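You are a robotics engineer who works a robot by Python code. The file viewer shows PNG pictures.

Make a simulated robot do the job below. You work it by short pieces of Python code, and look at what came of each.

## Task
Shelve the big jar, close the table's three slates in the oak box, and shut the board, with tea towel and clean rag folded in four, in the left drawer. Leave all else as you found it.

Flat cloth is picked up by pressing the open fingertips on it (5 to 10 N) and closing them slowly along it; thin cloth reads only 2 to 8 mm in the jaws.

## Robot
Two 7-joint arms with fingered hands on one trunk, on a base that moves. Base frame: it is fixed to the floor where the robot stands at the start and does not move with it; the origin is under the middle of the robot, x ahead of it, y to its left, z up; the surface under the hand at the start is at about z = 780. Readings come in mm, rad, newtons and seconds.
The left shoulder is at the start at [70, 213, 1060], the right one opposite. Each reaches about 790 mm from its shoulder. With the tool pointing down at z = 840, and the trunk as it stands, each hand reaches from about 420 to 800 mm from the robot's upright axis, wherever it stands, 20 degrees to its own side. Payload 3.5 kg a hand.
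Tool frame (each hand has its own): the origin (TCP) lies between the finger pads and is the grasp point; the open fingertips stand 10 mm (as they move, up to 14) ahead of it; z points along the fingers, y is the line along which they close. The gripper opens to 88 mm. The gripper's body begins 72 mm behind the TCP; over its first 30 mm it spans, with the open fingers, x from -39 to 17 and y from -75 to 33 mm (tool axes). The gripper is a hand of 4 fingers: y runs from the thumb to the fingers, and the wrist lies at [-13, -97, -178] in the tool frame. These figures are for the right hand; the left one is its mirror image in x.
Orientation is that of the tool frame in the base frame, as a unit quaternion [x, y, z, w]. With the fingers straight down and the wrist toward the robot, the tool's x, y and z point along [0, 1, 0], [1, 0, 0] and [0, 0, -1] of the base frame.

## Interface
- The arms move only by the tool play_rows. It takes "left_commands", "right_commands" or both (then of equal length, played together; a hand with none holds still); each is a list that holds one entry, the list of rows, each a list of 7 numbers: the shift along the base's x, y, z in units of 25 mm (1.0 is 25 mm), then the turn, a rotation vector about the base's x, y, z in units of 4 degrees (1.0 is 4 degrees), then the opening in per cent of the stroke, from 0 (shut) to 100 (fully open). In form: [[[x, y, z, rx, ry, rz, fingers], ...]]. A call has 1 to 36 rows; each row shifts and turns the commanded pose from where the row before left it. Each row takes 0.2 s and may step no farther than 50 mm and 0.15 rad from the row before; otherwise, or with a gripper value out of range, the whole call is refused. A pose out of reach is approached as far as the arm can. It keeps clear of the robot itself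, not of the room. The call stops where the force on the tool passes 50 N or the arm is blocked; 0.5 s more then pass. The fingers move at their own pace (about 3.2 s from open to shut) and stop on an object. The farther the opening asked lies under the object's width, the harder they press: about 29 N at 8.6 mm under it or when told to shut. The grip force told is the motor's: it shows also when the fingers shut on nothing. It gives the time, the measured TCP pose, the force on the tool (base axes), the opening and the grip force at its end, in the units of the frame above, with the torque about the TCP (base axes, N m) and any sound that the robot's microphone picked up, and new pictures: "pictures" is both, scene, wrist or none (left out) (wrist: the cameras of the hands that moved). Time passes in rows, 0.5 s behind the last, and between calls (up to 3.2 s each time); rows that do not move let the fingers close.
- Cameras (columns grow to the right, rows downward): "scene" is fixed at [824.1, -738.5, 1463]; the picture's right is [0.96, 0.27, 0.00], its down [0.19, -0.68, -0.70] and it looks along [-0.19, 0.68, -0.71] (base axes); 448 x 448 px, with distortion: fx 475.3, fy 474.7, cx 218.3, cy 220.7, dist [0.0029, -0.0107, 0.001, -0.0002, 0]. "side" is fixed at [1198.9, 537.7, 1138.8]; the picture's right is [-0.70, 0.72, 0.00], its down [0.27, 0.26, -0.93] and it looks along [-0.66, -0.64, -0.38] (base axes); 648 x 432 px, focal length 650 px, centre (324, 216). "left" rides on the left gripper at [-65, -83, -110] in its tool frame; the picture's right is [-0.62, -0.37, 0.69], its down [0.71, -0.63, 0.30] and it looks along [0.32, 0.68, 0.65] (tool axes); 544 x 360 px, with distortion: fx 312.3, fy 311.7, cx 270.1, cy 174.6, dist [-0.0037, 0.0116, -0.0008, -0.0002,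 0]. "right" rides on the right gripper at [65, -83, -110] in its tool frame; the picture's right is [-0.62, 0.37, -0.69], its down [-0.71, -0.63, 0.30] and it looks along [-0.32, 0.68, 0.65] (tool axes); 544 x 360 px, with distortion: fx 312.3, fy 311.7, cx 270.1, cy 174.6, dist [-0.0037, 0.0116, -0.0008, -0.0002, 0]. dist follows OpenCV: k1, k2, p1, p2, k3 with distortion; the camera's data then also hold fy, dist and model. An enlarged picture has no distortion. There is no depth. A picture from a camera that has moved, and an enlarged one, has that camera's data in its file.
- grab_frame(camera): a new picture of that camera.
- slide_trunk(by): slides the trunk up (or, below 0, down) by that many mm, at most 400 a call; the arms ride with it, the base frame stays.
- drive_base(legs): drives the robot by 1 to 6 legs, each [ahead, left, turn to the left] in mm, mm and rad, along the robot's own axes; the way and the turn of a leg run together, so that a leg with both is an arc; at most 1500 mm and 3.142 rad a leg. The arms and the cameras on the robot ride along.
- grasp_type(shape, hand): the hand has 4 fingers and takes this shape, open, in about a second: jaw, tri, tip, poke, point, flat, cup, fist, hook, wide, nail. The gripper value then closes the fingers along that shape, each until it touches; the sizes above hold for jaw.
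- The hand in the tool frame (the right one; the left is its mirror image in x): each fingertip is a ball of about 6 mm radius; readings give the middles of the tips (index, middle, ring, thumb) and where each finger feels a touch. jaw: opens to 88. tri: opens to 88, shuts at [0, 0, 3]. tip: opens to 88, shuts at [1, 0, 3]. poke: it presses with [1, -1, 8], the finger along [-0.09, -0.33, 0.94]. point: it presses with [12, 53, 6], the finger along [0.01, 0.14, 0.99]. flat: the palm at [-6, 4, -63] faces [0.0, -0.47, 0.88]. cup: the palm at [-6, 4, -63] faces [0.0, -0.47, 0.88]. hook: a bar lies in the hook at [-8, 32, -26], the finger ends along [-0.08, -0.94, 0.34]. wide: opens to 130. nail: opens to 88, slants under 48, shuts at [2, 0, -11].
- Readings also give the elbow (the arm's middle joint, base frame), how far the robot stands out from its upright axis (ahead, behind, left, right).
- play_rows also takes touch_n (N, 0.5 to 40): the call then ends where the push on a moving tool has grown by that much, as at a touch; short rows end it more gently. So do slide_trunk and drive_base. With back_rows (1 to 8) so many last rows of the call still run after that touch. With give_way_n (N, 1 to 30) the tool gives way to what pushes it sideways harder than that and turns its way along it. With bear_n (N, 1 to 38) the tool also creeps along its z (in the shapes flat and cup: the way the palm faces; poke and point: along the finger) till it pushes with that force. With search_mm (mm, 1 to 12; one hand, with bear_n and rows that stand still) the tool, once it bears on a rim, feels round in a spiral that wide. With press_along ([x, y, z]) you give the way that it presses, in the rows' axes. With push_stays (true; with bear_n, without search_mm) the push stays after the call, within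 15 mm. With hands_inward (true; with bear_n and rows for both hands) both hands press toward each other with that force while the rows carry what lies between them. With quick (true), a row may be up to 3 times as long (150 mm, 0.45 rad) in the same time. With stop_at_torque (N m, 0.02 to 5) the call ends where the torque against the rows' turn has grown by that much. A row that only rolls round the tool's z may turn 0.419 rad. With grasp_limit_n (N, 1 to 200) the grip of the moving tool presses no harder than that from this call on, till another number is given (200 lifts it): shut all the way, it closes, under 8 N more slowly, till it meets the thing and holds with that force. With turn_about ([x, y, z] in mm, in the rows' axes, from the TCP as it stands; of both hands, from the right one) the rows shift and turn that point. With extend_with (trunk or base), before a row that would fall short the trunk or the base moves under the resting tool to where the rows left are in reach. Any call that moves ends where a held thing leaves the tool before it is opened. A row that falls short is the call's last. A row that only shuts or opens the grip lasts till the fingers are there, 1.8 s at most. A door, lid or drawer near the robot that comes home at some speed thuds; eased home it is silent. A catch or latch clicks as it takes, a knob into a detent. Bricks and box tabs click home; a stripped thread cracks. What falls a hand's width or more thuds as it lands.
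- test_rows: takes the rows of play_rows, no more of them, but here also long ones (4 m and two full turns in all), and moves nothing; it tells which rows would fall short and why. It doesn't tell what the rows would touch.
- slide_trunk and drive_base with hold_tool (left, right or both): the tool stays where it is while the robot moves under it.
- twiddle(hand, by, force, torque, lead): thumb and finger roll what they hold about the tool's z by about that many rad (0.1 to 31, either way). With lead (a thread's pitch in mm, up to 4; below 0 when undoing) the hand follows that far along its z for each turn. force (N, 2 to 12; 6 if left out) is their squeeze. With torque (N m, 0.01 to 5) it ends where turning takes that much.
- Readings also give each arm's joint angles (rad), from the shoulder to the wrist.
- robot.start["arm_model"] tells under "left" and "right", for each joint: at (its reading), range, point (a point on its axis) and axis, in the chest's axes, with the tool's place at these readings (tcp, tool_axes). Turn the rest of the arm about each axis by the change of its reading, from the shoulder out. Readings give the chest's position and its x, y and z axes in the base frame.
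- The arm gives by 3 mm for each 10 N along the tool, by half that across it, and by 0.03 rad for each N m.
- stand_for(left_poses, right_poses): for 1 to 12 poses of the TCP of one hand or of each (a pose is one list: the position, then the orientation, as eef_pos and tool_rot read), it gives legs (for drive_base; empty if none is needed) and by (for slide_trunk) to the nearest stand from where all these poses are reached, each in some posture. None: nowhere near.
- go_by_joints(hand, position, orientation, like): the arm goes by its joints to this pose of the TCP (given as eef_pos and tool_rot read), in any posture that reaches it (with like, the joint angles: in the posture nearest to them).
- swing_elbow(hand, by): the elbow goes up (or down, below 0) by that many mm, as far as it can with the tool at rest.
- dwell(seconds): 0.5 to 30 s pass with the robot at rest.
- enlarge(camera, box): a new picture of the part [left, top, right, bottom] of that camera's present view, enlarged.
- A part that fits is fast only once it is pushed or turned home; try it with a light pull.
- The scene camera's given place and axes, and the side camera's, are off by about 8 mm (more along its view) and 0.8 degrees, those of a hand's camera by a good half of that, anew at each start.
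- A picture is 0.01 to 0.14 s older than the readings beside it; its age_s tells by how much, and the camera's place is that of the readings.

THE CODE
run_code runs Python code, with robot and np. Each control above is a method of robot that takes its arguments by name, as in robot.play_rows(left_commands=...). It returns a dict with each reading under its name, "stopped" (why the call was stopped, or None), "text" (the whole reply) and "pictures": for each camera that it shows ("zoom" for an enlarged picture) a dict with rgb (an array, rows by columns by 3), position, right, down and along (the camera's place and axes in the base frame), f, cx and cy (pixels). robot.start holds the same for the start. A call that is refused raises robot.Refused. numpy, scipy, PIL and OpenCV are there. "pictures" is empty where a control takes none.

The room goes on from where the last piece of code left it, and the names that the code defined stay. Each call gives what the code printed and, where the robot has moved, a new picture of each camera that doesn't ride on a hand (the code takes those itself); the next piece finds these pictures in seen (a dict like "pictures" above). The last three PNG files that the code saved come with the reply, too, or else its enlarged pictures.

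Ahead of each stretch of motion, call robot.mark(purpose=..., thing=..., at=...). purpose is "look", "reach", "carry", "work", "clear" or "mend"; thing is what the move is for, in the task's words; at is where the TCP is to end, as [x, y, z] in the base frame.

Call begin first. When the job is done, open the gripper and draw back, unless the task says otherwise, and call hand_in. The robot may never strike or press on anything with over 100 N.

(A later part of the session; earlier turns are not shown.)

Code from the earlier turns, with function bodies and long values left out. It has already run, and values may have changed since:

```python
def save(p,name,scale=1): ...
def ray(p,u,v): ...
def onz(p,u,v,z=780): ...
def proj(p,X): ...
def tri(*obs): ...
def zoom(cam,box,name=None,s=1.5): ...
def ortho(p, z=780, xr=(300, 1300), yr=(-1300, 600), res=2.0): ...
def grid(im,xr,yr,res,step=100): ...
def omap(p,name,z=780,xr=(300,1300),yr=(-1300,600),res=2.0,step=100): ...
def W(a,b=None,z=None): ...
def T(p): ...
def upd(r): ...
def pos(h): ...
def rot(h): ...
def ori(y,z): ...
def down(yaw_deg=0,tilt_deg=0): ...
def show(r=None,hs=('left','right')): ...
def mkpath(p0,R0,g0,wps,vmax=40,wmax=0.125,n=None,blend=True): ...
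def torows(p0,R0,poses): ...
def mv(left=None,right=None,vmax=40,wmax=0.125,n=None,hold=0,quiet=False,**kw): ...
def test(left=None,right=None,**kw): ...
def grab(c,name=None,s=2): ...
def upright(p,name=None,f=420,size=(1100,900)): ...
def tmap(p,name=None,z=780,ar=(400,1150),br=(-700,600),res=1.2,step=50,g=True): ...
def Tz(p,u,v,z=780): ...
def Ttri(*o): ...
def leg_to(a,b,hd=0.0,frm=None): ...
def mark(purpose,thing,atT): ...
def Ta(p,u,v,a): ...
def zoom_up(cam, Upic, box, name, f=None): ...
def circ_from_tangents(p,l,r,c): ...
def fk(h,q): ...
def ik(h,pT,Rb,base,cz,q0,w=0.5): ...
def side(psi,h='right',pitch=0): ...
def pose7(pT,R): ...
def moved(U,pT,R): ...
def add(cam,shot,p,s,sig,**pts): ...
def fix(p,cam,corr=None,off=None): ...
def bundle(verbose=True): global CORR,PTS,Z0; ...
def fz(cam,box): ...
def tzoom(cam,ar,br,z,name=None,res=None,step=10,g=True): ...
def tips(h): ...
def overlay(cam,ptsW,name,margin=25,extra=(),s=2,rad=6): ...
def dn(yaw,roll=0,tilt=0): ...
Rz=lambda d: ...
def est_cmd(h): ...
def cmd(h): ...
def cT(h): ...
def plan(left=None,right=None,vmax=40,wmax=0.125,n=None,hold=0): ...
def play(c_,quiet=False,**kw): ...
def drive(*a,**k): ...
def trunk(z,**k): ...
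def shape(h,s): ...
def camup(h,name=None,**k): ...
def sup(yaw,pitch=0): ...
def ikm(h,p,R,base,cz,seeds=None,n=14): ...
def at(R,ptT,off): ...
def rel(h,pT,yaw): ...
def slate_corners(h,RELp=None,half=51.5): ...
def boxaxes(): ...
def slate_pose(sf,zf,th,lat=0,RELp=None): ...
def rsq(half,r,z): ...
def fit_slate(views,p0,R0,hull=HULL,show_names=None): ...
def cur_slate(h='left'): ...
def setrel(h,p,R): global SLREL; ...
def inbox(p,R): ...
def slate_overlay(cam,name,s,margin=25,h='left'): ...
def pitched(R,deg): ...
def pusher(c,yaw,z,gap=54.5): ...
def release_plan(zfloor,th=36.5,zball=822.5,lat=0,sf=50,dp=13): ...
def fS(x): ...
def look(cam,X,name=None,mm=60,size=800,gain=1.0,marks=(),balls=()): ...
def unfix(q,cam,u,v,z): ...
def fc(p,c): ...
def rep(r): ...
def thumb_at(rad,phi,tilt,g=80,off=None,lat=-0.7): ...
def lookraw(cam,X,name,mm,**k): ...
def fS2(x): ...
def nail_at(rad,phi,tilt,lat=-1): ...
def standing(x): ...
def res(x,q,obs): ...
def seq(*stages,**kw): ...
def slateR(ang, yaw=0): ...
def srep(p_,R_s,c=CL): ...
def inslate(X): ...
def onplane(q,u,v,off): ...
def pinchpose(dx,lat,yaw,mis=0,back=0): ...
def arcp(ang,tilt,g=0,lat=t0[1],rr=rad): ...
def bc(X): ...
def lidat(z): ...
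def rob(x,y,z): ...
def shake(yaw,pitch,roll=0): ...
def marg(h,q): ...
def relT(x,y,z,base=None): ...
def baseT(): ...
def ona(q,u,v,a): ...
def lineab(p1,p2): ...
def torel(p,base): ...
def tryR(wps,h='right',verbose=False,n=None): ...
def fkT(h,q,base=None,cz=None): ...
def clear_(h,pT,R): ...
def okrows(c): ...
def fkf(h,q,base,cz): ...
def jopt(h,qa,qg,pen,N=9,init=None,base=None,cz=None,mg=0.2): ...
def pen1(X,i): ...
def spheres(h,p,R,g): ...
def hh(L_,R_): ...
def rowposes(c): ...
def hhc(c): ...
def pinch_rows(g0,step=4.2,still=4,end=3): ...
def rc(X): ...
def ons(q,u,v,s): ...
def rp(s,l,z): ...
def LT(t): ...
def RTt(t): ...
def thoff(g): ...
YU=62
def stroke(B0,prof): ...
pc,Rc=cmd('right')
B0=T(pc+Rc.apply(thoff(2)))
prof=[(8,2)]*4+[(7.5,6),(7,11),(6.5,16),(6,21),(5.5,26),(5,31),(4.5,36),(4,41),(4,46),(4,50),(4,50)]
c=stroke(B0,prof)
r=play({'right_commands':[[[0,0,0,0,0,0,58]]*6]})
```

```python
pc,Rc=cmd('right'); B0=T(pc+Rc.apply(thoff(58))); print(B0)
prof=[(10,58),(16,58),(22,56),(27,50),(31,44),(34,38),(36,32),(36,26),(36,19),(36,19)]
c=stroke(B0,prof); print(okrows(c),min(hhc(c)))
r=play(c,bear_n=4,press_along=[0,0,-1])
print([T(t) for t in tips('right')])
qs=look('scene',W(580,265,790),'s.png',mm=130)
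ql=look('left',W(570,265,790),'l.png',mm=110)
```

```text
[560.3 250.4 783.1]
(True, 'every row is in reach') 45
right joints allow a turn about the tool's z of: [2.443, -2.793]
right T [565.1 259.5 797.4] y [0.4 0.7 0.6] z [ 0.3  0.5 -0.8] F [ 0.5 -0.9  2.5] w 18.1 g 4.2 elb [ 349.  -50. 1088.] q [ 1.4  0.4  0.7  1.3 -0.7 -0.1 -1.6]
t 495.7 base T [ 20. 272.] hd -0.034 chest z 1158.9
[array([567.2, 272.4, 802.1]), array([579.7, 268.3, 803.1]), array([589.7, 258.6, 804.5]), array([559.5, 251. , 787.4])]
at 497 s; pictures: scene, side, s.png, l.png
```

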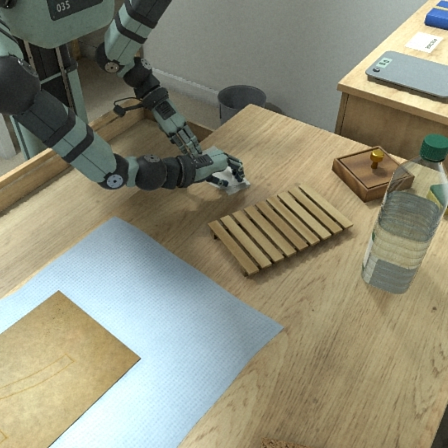

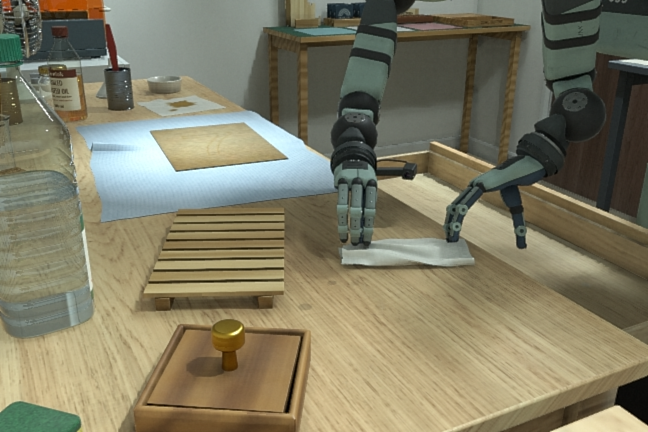

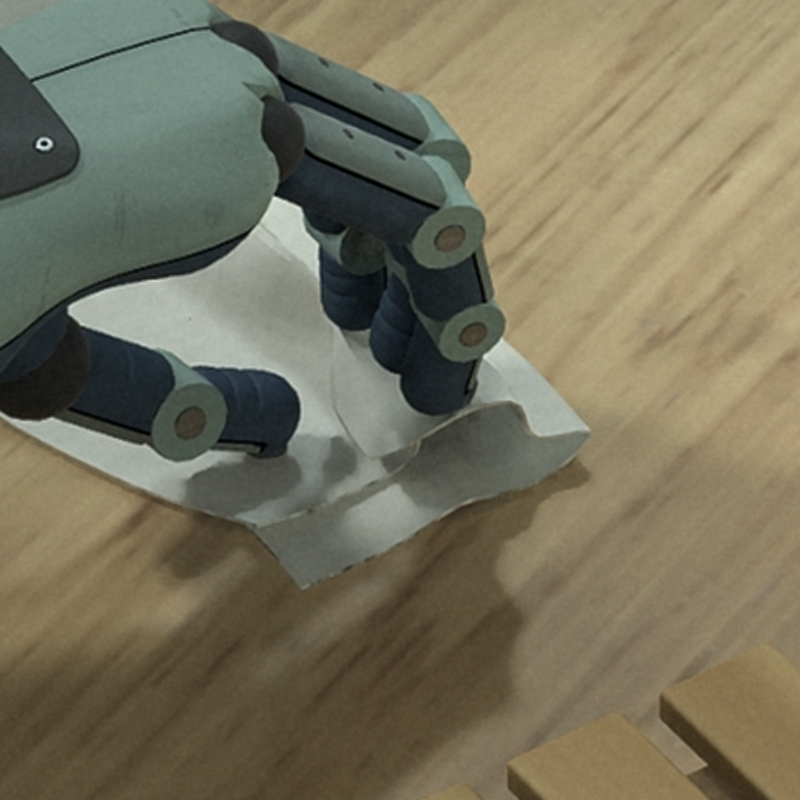

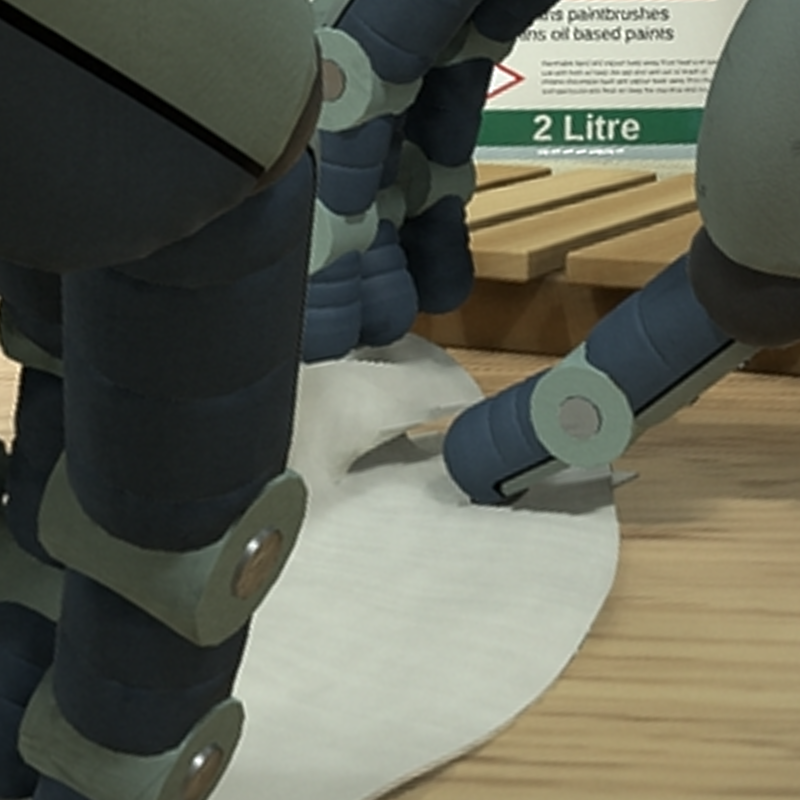

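```python
pc,Rc=cmd('right'); B0=T(pc+Rc.apply(thoff(19))); print(B0)
prof=[(29,19),(22,19),(15,19),(9,19),(4,19),(3,19),(3,19),(2.5,25),(2,31),(1.5,37),(1,43),(0.5,49),(0.3,55),(0.3,55)]
c=stroke(B0,prof)
r=play(c,bear_n=6.5,press_along=[0,0,-1])
print([T(t) for t in tips('right')])
qs=look('scene',W(580,270,790),'s.png',mm=140)
qr=look('right',W(555,270,785),'r.png',mm=140,balls=tips('right'))
qd=look('side',W(520,290,790),'d.png',mm=240)
```

```text
[560.  250.4 785.7]
right joints allow a turn about the tool's z of: [1.745, -0.873]
right T [575.2 277.1 787.1] y [0.5 0.9 0. ] z [ 0.  0. -1.] F [0.4 0.8 5.7] w 50.3 g 18.2 elb [ 377.   45. 1171.] q [ 1.7  0.1  0.6  1.2  0.  -0.2 -1.2]
t 502.4 base T [ 20. 272.] hd -0.034 chest z 1158.9
[array([584.3, 305.4, 784.6]), array([596.2, 298.3, 784.3]), array([608.5, 290.7, 787.5]), array([559.8, 247.1, 784.9])]
at 504 s; pictures: scene, side, s.png, r.png, d.png
```

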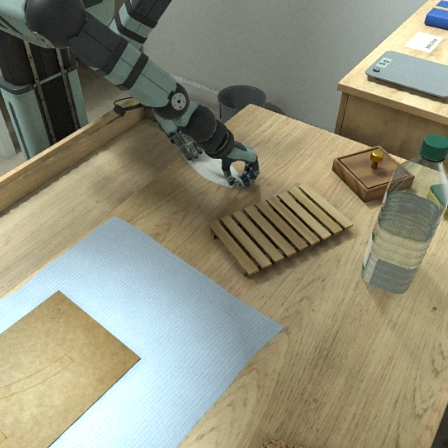

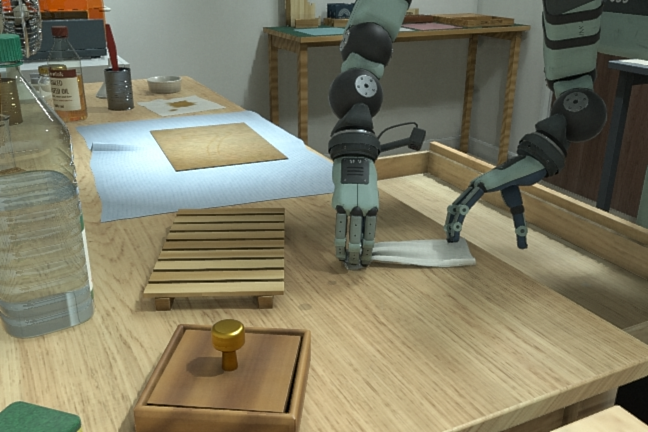

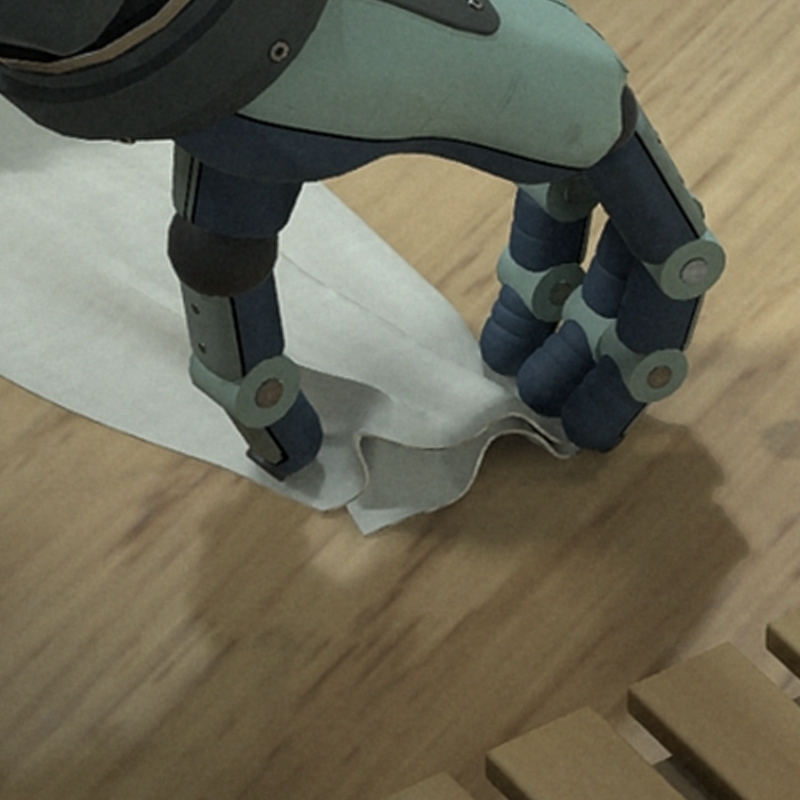

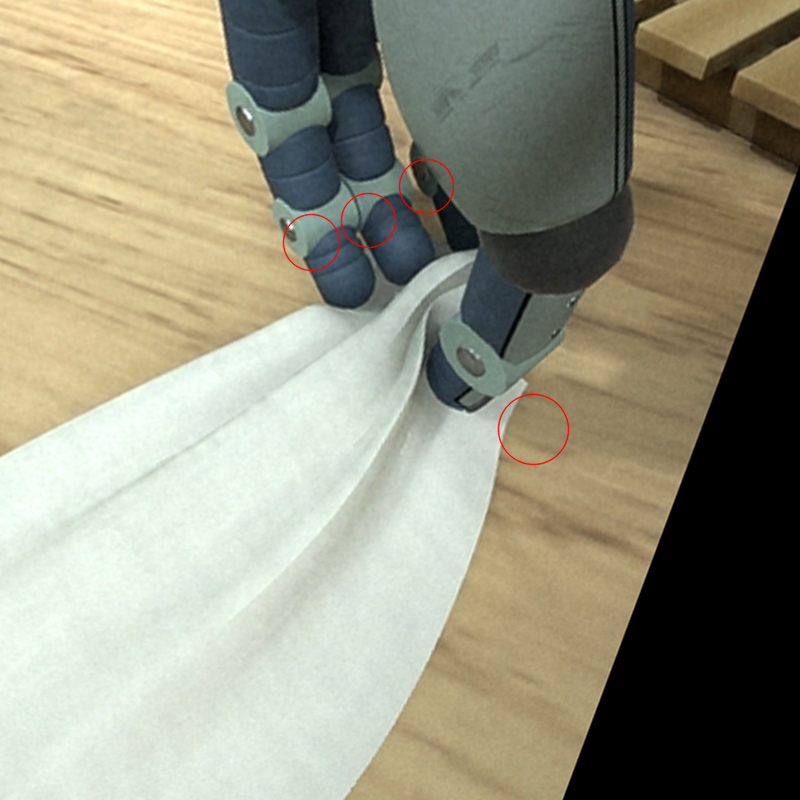

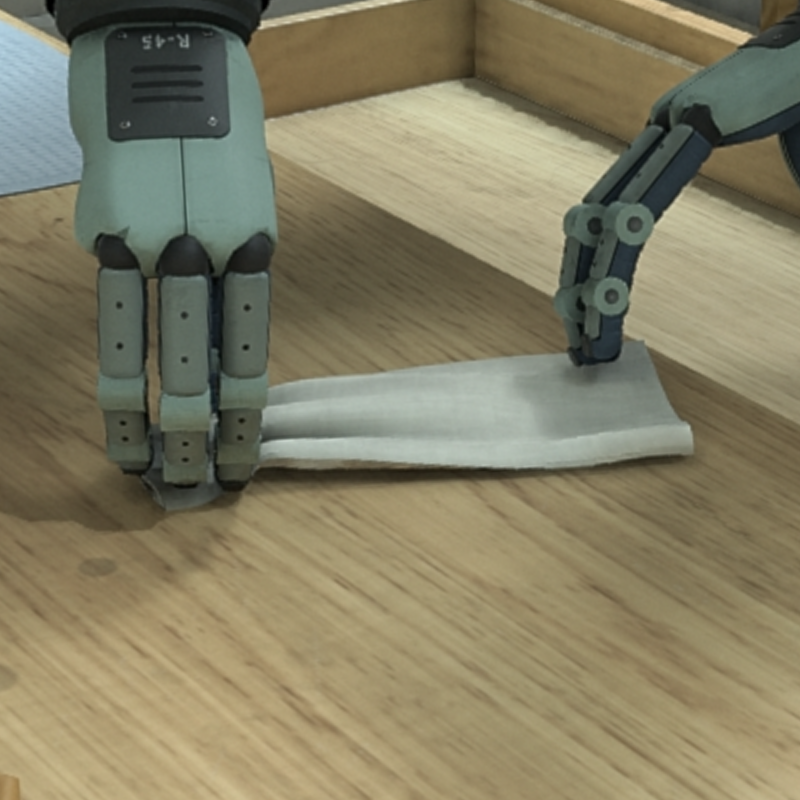

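```python
r=play({'right_commands':[[[0,0,0,0,0,0,66]]*7]})
print([T(t) for t in tips('right')])
qs=look('scene',W(580,270,790),'s.png',mm=140)
qr=look('right',W(555,270,785),'r.png',mm=140,balls=tips('right'))
qd=look('side',W(520,290,790),'d.png',mm=240)
```

```text
right joints allow a turn about the tool's z of: [1.745, -0.873]
right T [575.9 277.8 787.6] y [0.5 0.9 0. ] z [ 0.  0. -1.] F [-0.1 -0.4  1.3] w 58.2 g 0.1 elb [ 378.   46. 1171.] q [ 1.7  0.1  0.6  1.2  0.  -0.2 -1.2]
t 509.4 base T [ 20. 272.] hd -0.034 chest z 1159.0
[array([587.8, 311.3, 783.5]), array([599.6, 304.1, 784.8]), array([612.7, 297.9, 787.9]), array([559. , 246.8, 784.6])]
at 511 s; pictures: scene, side, s.png, r.png, d.png
```

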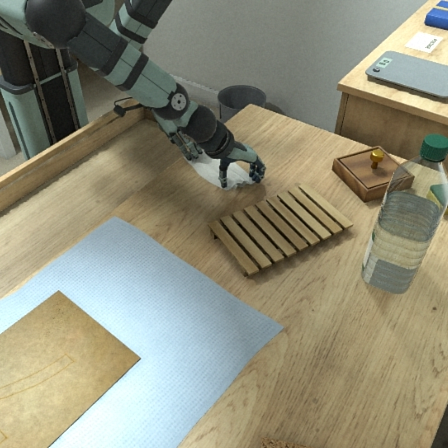

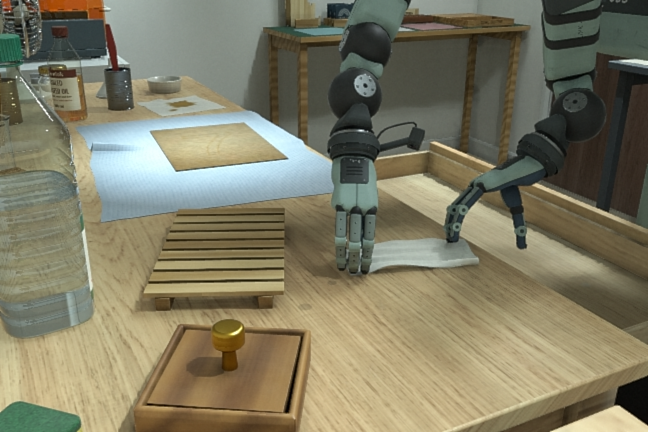

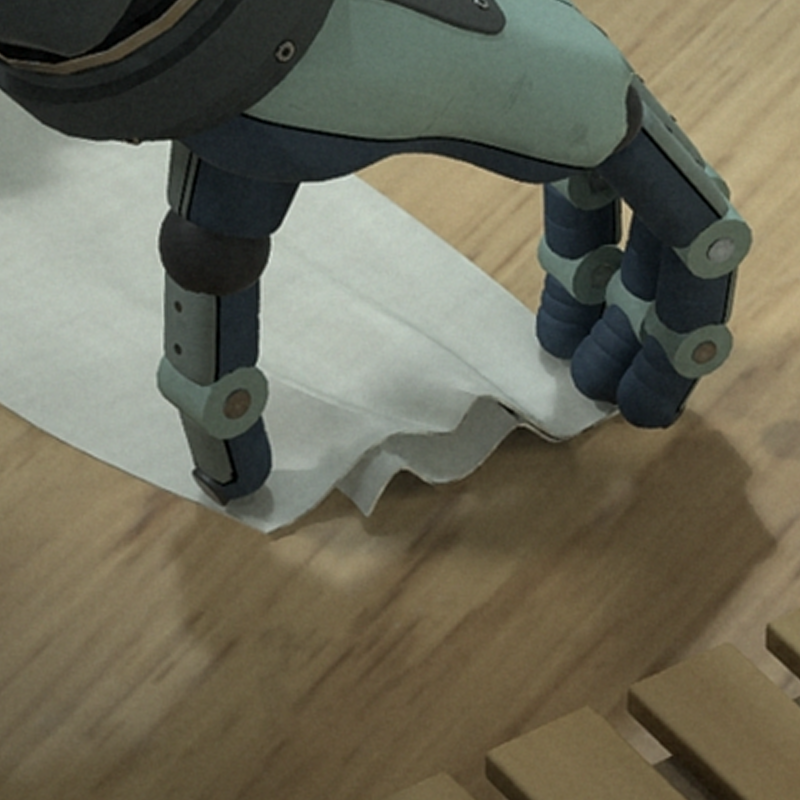

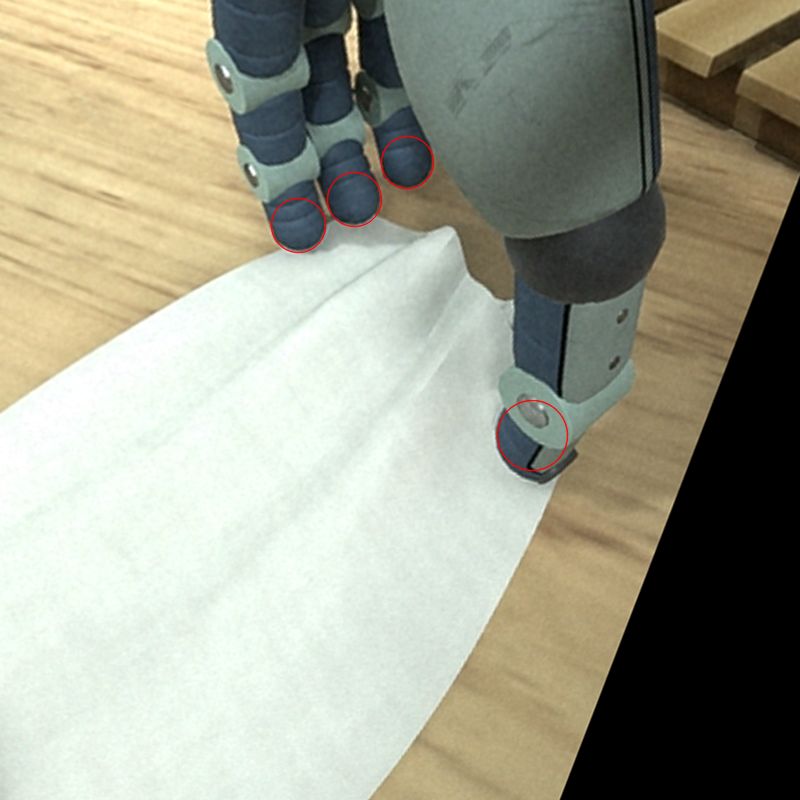

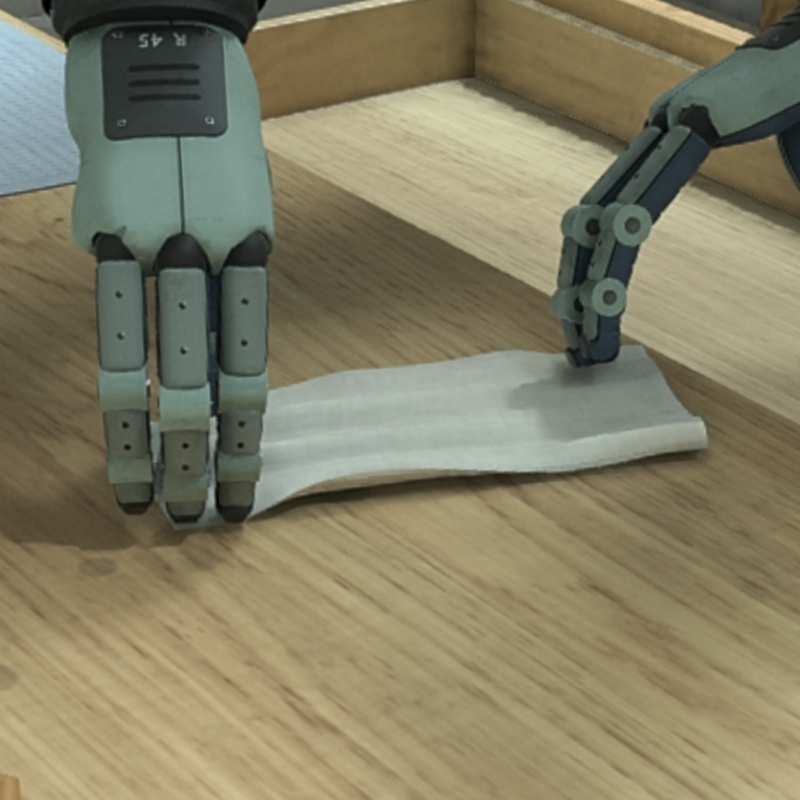

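```python
pR=T(pos('right')); pLc,RLc=cmd('left'); pL=T(pos('left'))
RP2=down(-20,0)
c=plan(right=[(W(pR+[0,0,25]),down(YU,0),66),(W(560,215,880),down(55,5),66),(W(520,40,900),down(35,5),66)],
       left=[(W(pL+[0,0,22]),RLc,100),(W(440,295,835),dn(-22,10,4),80),(W(505,295,830),RP2,58)],n=14)
print(okrows(c),hhc(c))
```

```text
(True, 'every row is in reach') [56, 62, 67, 70, 77, 86, 90, 94, 103, 119, 138, 155, 171, 181]
at 514 s; pictures: scene, side
```

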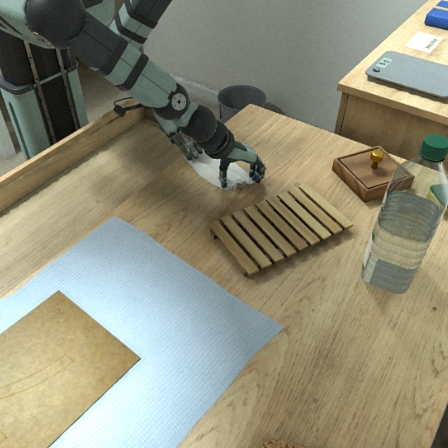

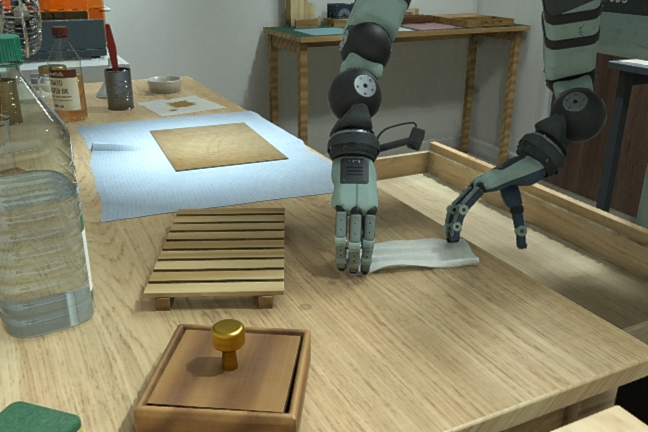

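```python
mark('reach','clean rag: middle of the strip for the second fold',(505,295,830))
r=play(c)
tzoom('scene',(390,660),(190,400),781,'rag_scene.png')
tzoom('side',(390,660),(190,400),781,'rag_side.png')
ql=look('left',W(510,295,782),'l.png',mm=170)
```

```text
left joints allow a turn about the tool's z of: [4.014, -1.571] | right joints allow a turn about the tool's z of: [4.712, -3.142]
left T [505.1 295.9 829.4] y [ 0.9 -0.3 -0. ] z [-0.  0. -1.] F [0.2 0.4 0.1] w 51.7 g 0.1 elb [ 381.  520. 1230.] q [ 1.9  0.2  0.8  1.9  0.6  0.6 -0.3]
right T [519.3  40.3 898.9] y [0.8 0.6 0.1] z [ 0.1  0.1 -1. ] F [-0.2 -0.6  0.6] w 58.9 g 0.1 elb [ 257. -150. 1277.] q [ 2.3  0.8  0.3  2.   0.1  0.1 -1.2]
t 517.2 base T [ 20. 272.] hd -0.034 chest z 1157.9
at 517 s; pictures: scene, side, rag_scene.png, rag_side.png, l.png
```

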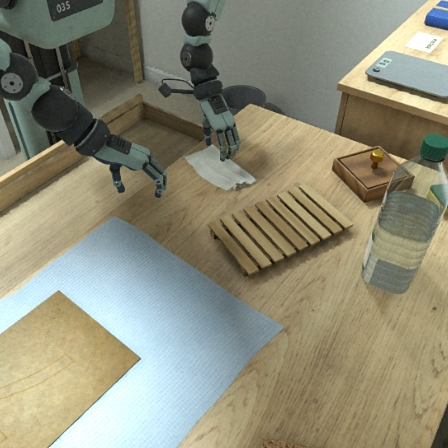

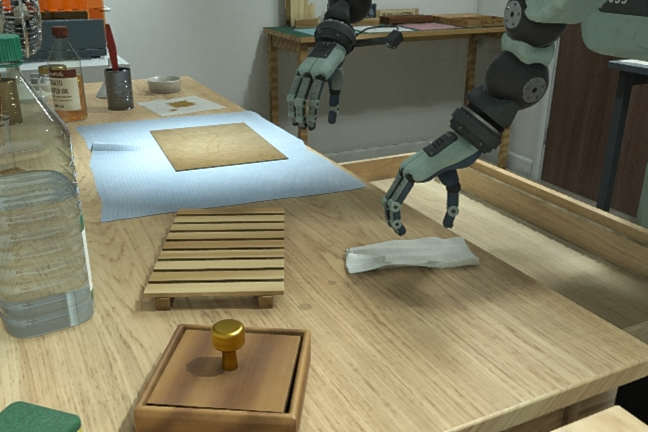

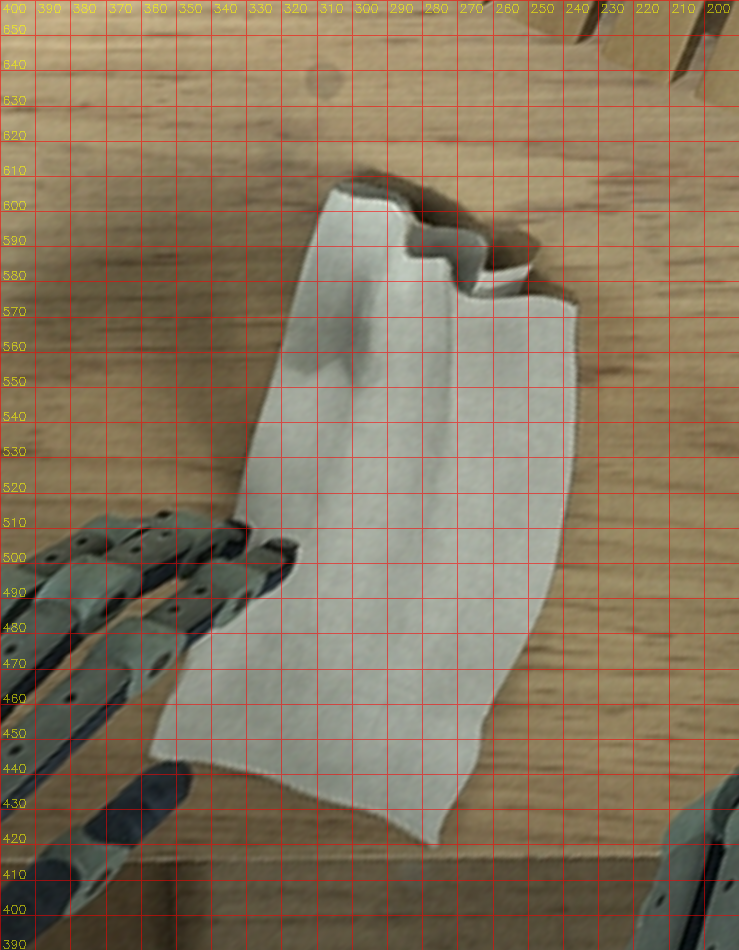

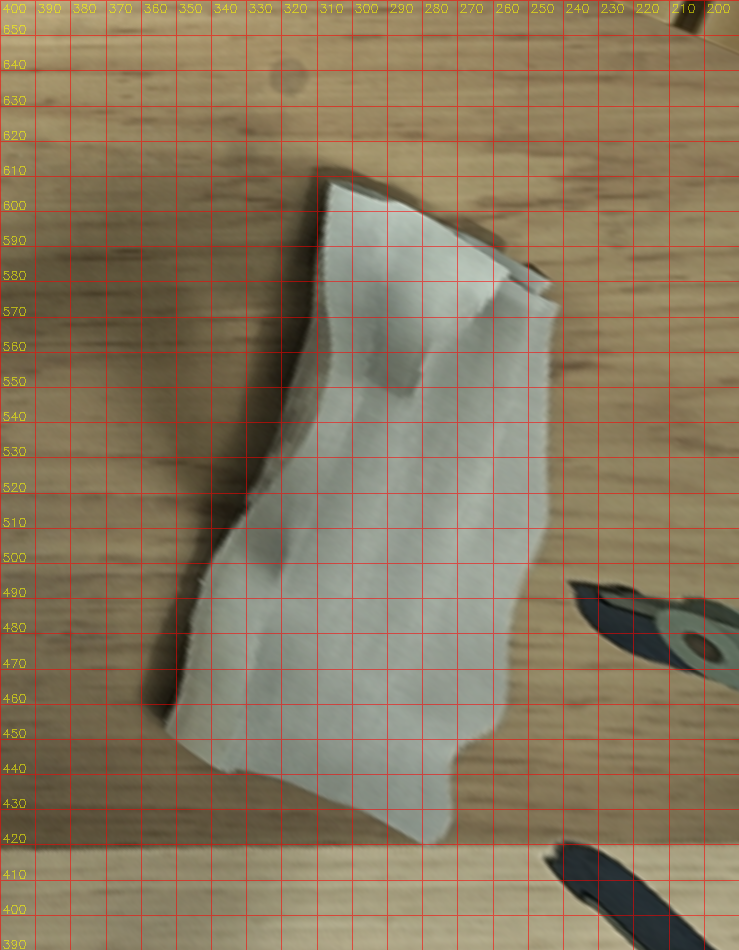

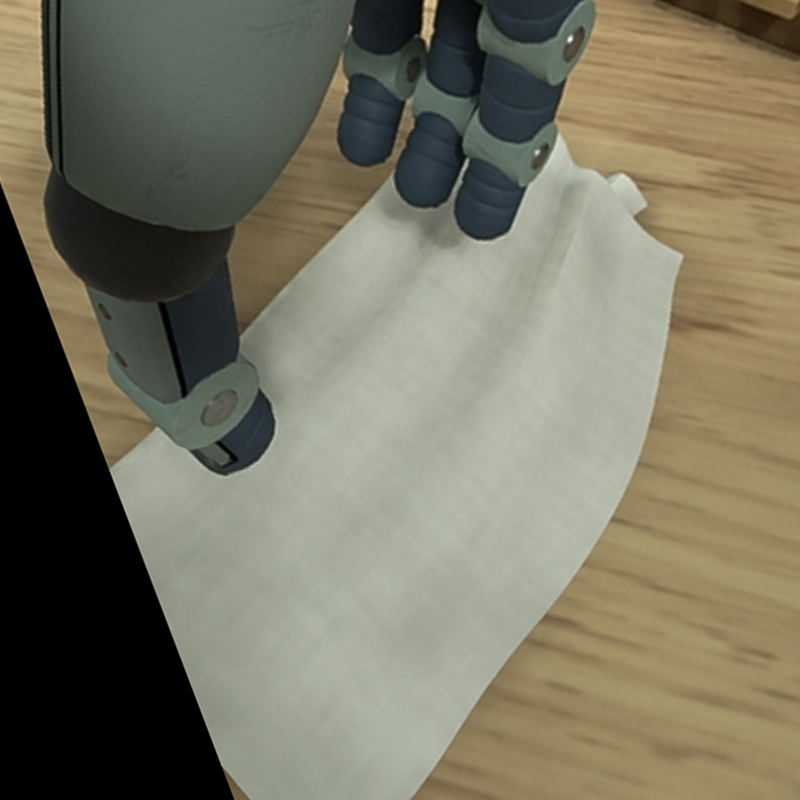

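```python
RP2=down(-16,0)
rows=pinch_rows(58); print(type(rows),np.array(rows).shape,[round(x[6]) for x in np.array(rows).reshape(-1,7)])
mark('reach','clean rag: middle of the strip for the second fold',(517,296,791))
r=mv(left=[(W(517,296,797),RP2,58)],n=4)
print([T(t) for t in tips('left')])
qs=look('scene',W(513,294,785),'s.png',mm=230)
```

```text
<class 'list'> (17, 7) [58, 58, 58, 58, 54, 50, 45, 41, 37, 33, 29, 24, 20, 16, 0, 0, 0]
left joints allow a turn about the tool's z of: [3.84, -1.396]
left T [516.7 297.4 795.9] y [ 1.  -0.3 -0. ] z [-0.  0. -1.] F [0.4 0.7 0.3] w 51.4 g 0.1 elb [ 389.  506. 1203.] q [ 1.8  0.2  0.8  1.8  0.6  0.6 -0.3]
t 518.6 base T [ 20. 272.] hd -0.034 chest z 1157.9
[array([544.3, 283.7, 792. ]), array([550.4, 297.1, 792.4]), array([553.6, 310.6, 795.8]), array([486.2, 305.7, 793.9])]
at 519 s; pictures: scene, side, s.png
```

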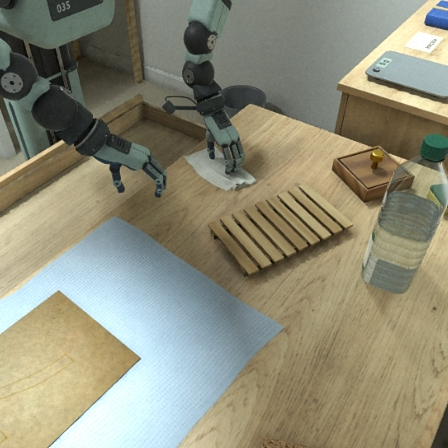

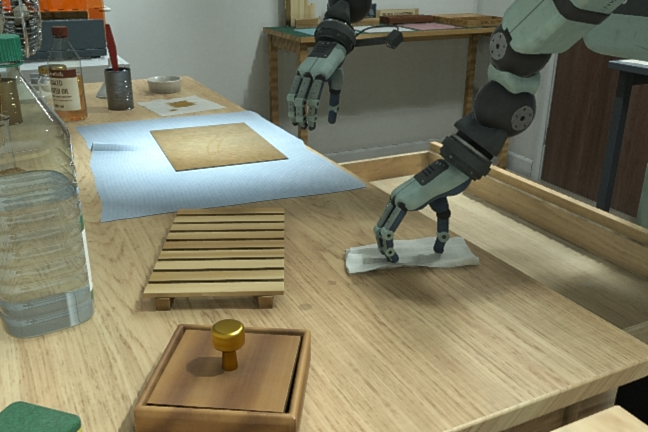

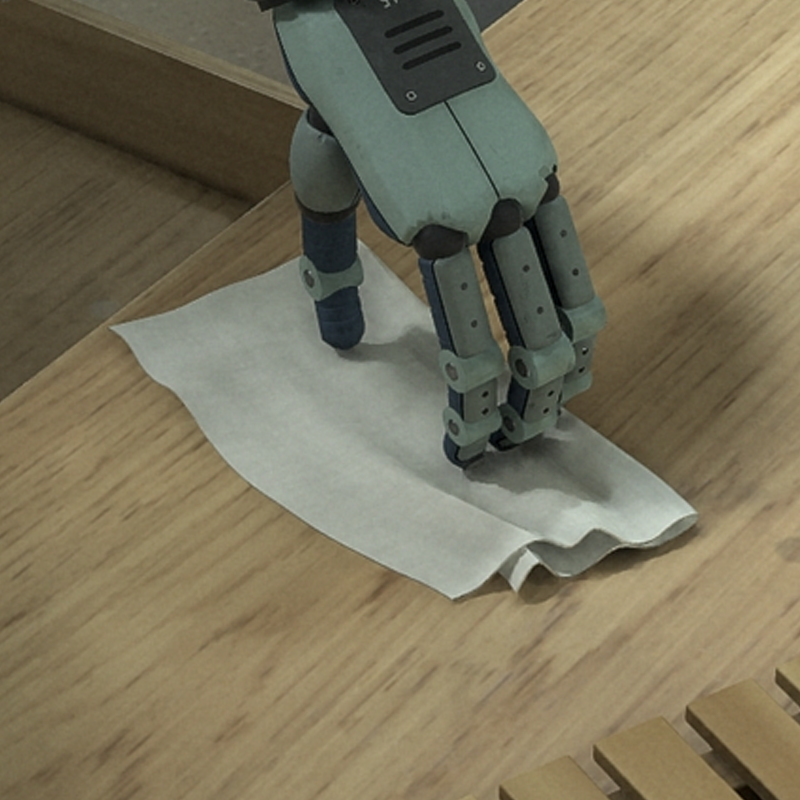

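```python
mark('work','clean rag: pinch up the middle for the second fold',(517,296,790))
c=plan(left=[(W(517,296,797),down(-16,0.6),58)],n=1)
rows=[list(x) for x in c['left_commands'][0]]+pinch_rows(58)
r=play({'left_commands':[rows]},bear_n=8)
print([T(t) for t in tips('left')])
qs=look('scene',W(513,294,785),'s.png',mm=200)
qd=look('side',W(513,294,790),'d.png',mm=200)
ql=look('left',W(510,295,790),'l.png',mm=150)
```

```text
left joints allow a turn about the tool's z of: [3.665, -1.396]
left T [516.9 296.1 793.5] y [ 1.  -0.3  0. ] z [ 0.  0. -1.] F [-0.9  1.   8.8] w 0.0 g 29.2 elb [ 389.  505. 1200.] q [ 1.8  0.2  0.8  1.8  0.6  0.6 -0.3]
t 526.4 base T [ 20. 272.] hd -0.034 chest z 1158.1
[array([520.1, 290.4, 789.4]), array([523.8, 301.4, 789.5]), array([522.8, 318.4, 791.7]), array([510.6, 297.7, 791.1])]
at 526 s; pictures: scene, side, s.png, d.png, l.png
```

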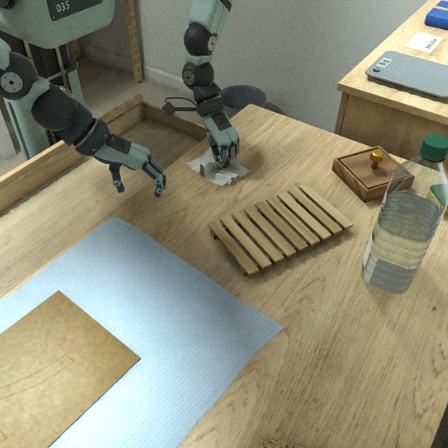

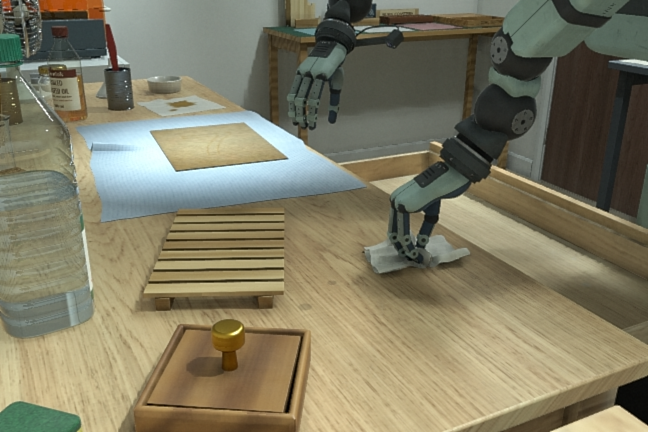

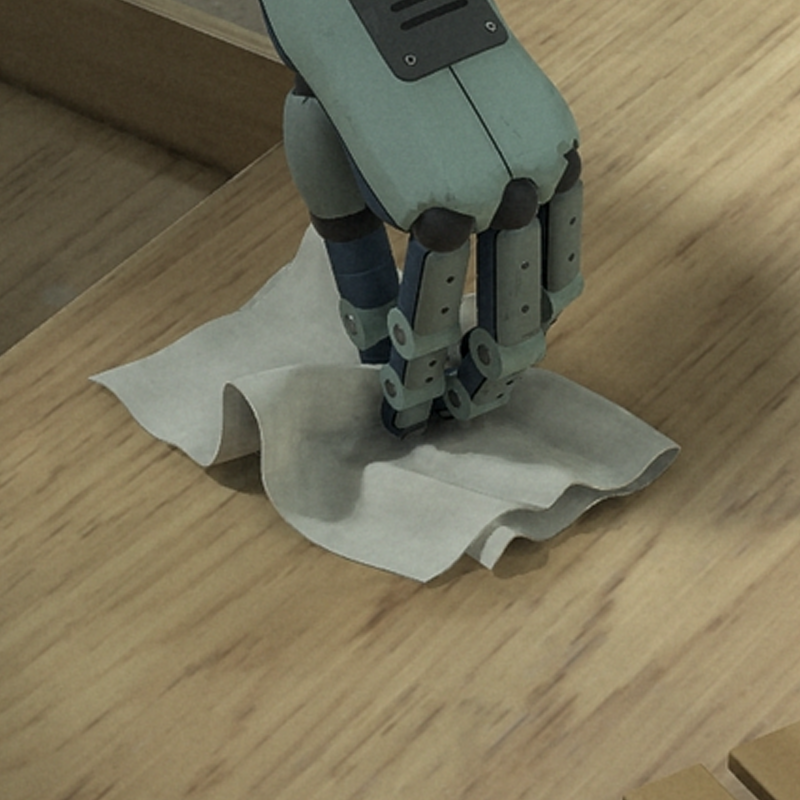

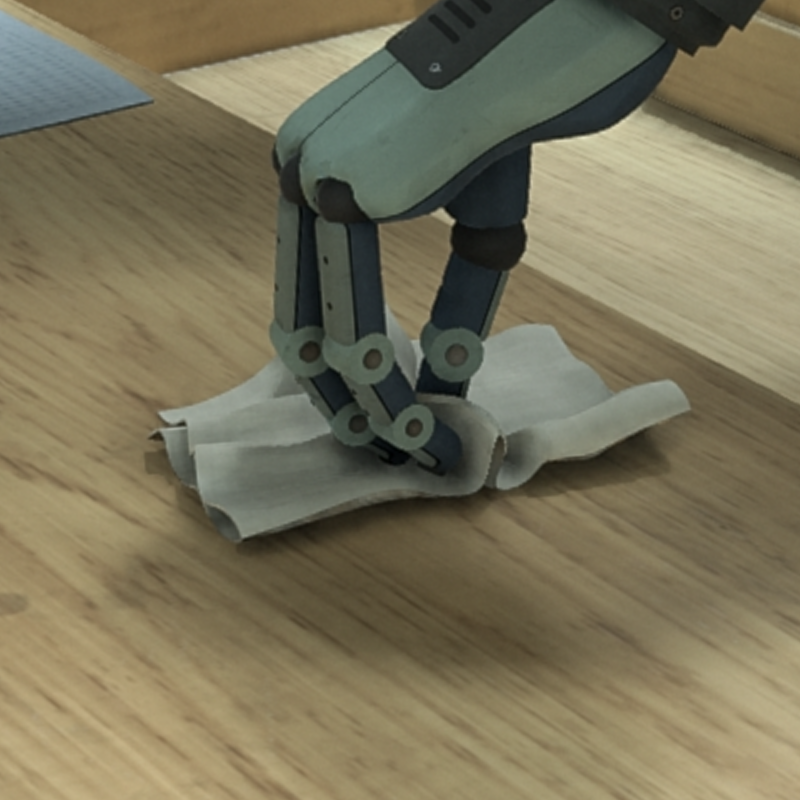

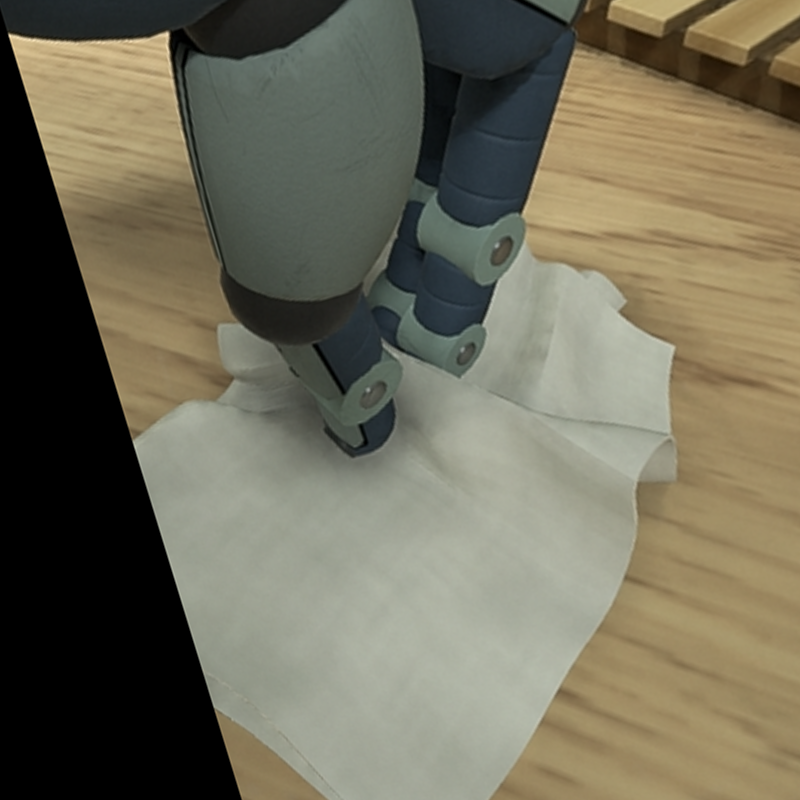

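```python
ax=np.array([np.cos(np.radians(-16)),np.sin(np.radians(-16))]); lx=np.array([-ax[1],ax[0]]); C2=np.array([514,295])
for k,uv,z in [('near top',(90,378),781),('far top',(427,581),780),('far bot',(492,568),779),('far fold',(678,448),783),('near fold',(312,225),788),('ridge',(230,383),800)]:
    X=Tz(qs,*uv,z); print(k,X,round((X[:2]-C2)@ax),round((X[:2]-C2)@lx))
print(r['text'][:700])
for yaw in (-16,-45,-70,-90):
  for tl in (30,45):
    R=down(yaw,tl)
    c=plan(left=[(W(517,296,900),down(-16,0),0),(W(330,370,860),down(yaw,5),0),(W(300,380,770),down(yaw,tl*0.6),0),(W(270,400,695),R,0)],vmax=45)
    print(yaw,tl,okrows(c))
```

```text
near top [441.2 259.4 781. ] -60 -54
far top [556.  245.8 780. ] 54 -36
far bot [565.1 259.9 779. ] 59 -20
far fold [578.5 320.8 783. ] 55 43
near fold [452.5 338.  788. ] -71 24
ridge [486.6 259.3 800. ] -16 -42
time: 526.4
left_eef_pos: [587.2, 100.3, 793.5]
left_tool_rot: [0.892, 0.451, 0.002, 0.002]
left_contact_force: [-0.5, 1.3, 8.8]
left_mean force: [0.79, 0.42, 7.82]
left_torque: [-0.08, 0.11, -0.04]
left_grip_width: 0.0
left_grasp_force: 29.2
left_shape: jaw
left_fingertips: [[-4.6, 4.6, 4.1], [7.0, 5.1, 4.0], [23.1, -0.6, 1.8], [-0.2, -6.5, 2.4]]
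left_joint angles: [1.785, 0.175, 0.754, 1.805, 0.583, 0.586, -0.314]
left_elbow: [539.1, 340.0, 1200.0]
right_eef_pos: [501.0, -140.5, 899.6]
right_tool_rot: [0.608, 0.793, 0.035, 0.027]
right_contact_force: [-0.2, -0.4, 1.0]
right_mean force: [-0.29, -0.34, 0.7]
right_torque: [0.01, 0.05, 0.02]
right_grip_width: 58.9
right_grasp_force: 0.0
right_
-16 30 (False, 'left hand would fall short: row 7, 8, 9, 10, 11, 12 (row 7: joint 4 at its end (1 is at the shoulder); short by 35.0 mm and 0.017 rad; another posture of the arm reaches the last pose; with extend_with the robot looks for a place from which the rows are in reach)')
-16 45 (False, 'left hand would fall short: row 7, 8, 9, 10, 11, 12, 13, 14 (row 7: joint 4 at its end (1 is at the shoulder); short by 27.0 mm and 0.017 rad; another posture of the arm reaches the last pose; with extend_with the robot looks for a place from which the rows are in reach)')
-45 30 (False, 'left hand would fall short: row 7, 8 (row 7: joint 4 at its end (1 is at the shoulder); short by 24.0 mm and 0.052 rad; another posture of the arm reaches the last pose; with extend_with the robot looks for a place from which the rows are in reach)')
-45 45 (False, 'left hand would fall short: row 7, 8 (row 7: joint 4 at its end (1 is at the shoulder); short by 17.0 mm and 0.035 rad; another posture of the arm reaches the last pose; with extend_with the robot looks for a place from which the rows are in reach)')
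-70 30 (True, 'every row is in reach')
-70 45 (True, 'every row is in reach')
-90 30 (True, 'every row is in reach')
-90 45 (True, 'every row is in reach')
at 526 s; pictures: scene, side
```

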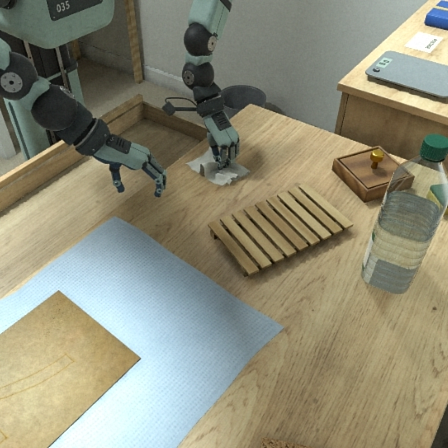

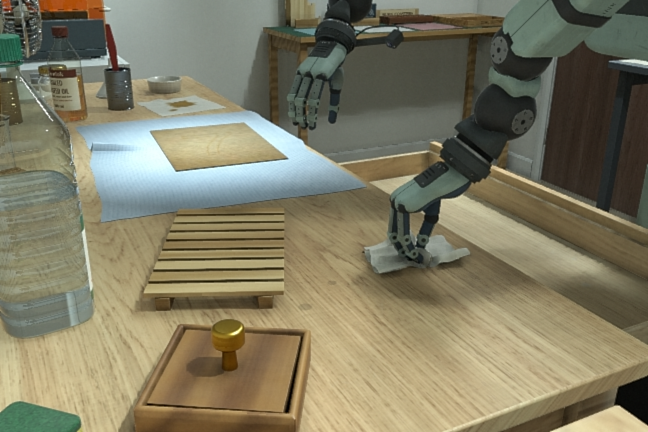

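```python
mark('carry','clean rag: lift folded and lay it in the left drawer',(270,400,695))
c=seq(dict(left=[(W(517,296,815),down(-16,0.6),0)],n=3),dict(left=[(W(510,302,885),down(-22,0),0)],n=4))
r=play(c)
qs=look('scene',W(510,300,850),'s.png',mm=220)
qd=look('side',W(510,300,850),'d.png',mm=220)
qr=look('right',W(510,300,850),'r.png',mm=220)
```

```text
left joints allow a turn about the tool's z of: [3.316, -1.571]
left T [510.7 303.1 882.7] y [ 0.9 -0.4 -0. ] z [-0. -0. -1.] F [ 0.3  0.4 -0.2] w 0.0 g 28.8 elb [ 365.  536. 1272.] q [ 2.   0.3  0.8  2.   0.6  0.4 -0.3]
t 528.8 base T [ 20. 272.] hd -0.034 chest z 1158.0
at 529 s; pictures: scene, side, s.png, d.png, r.png
```

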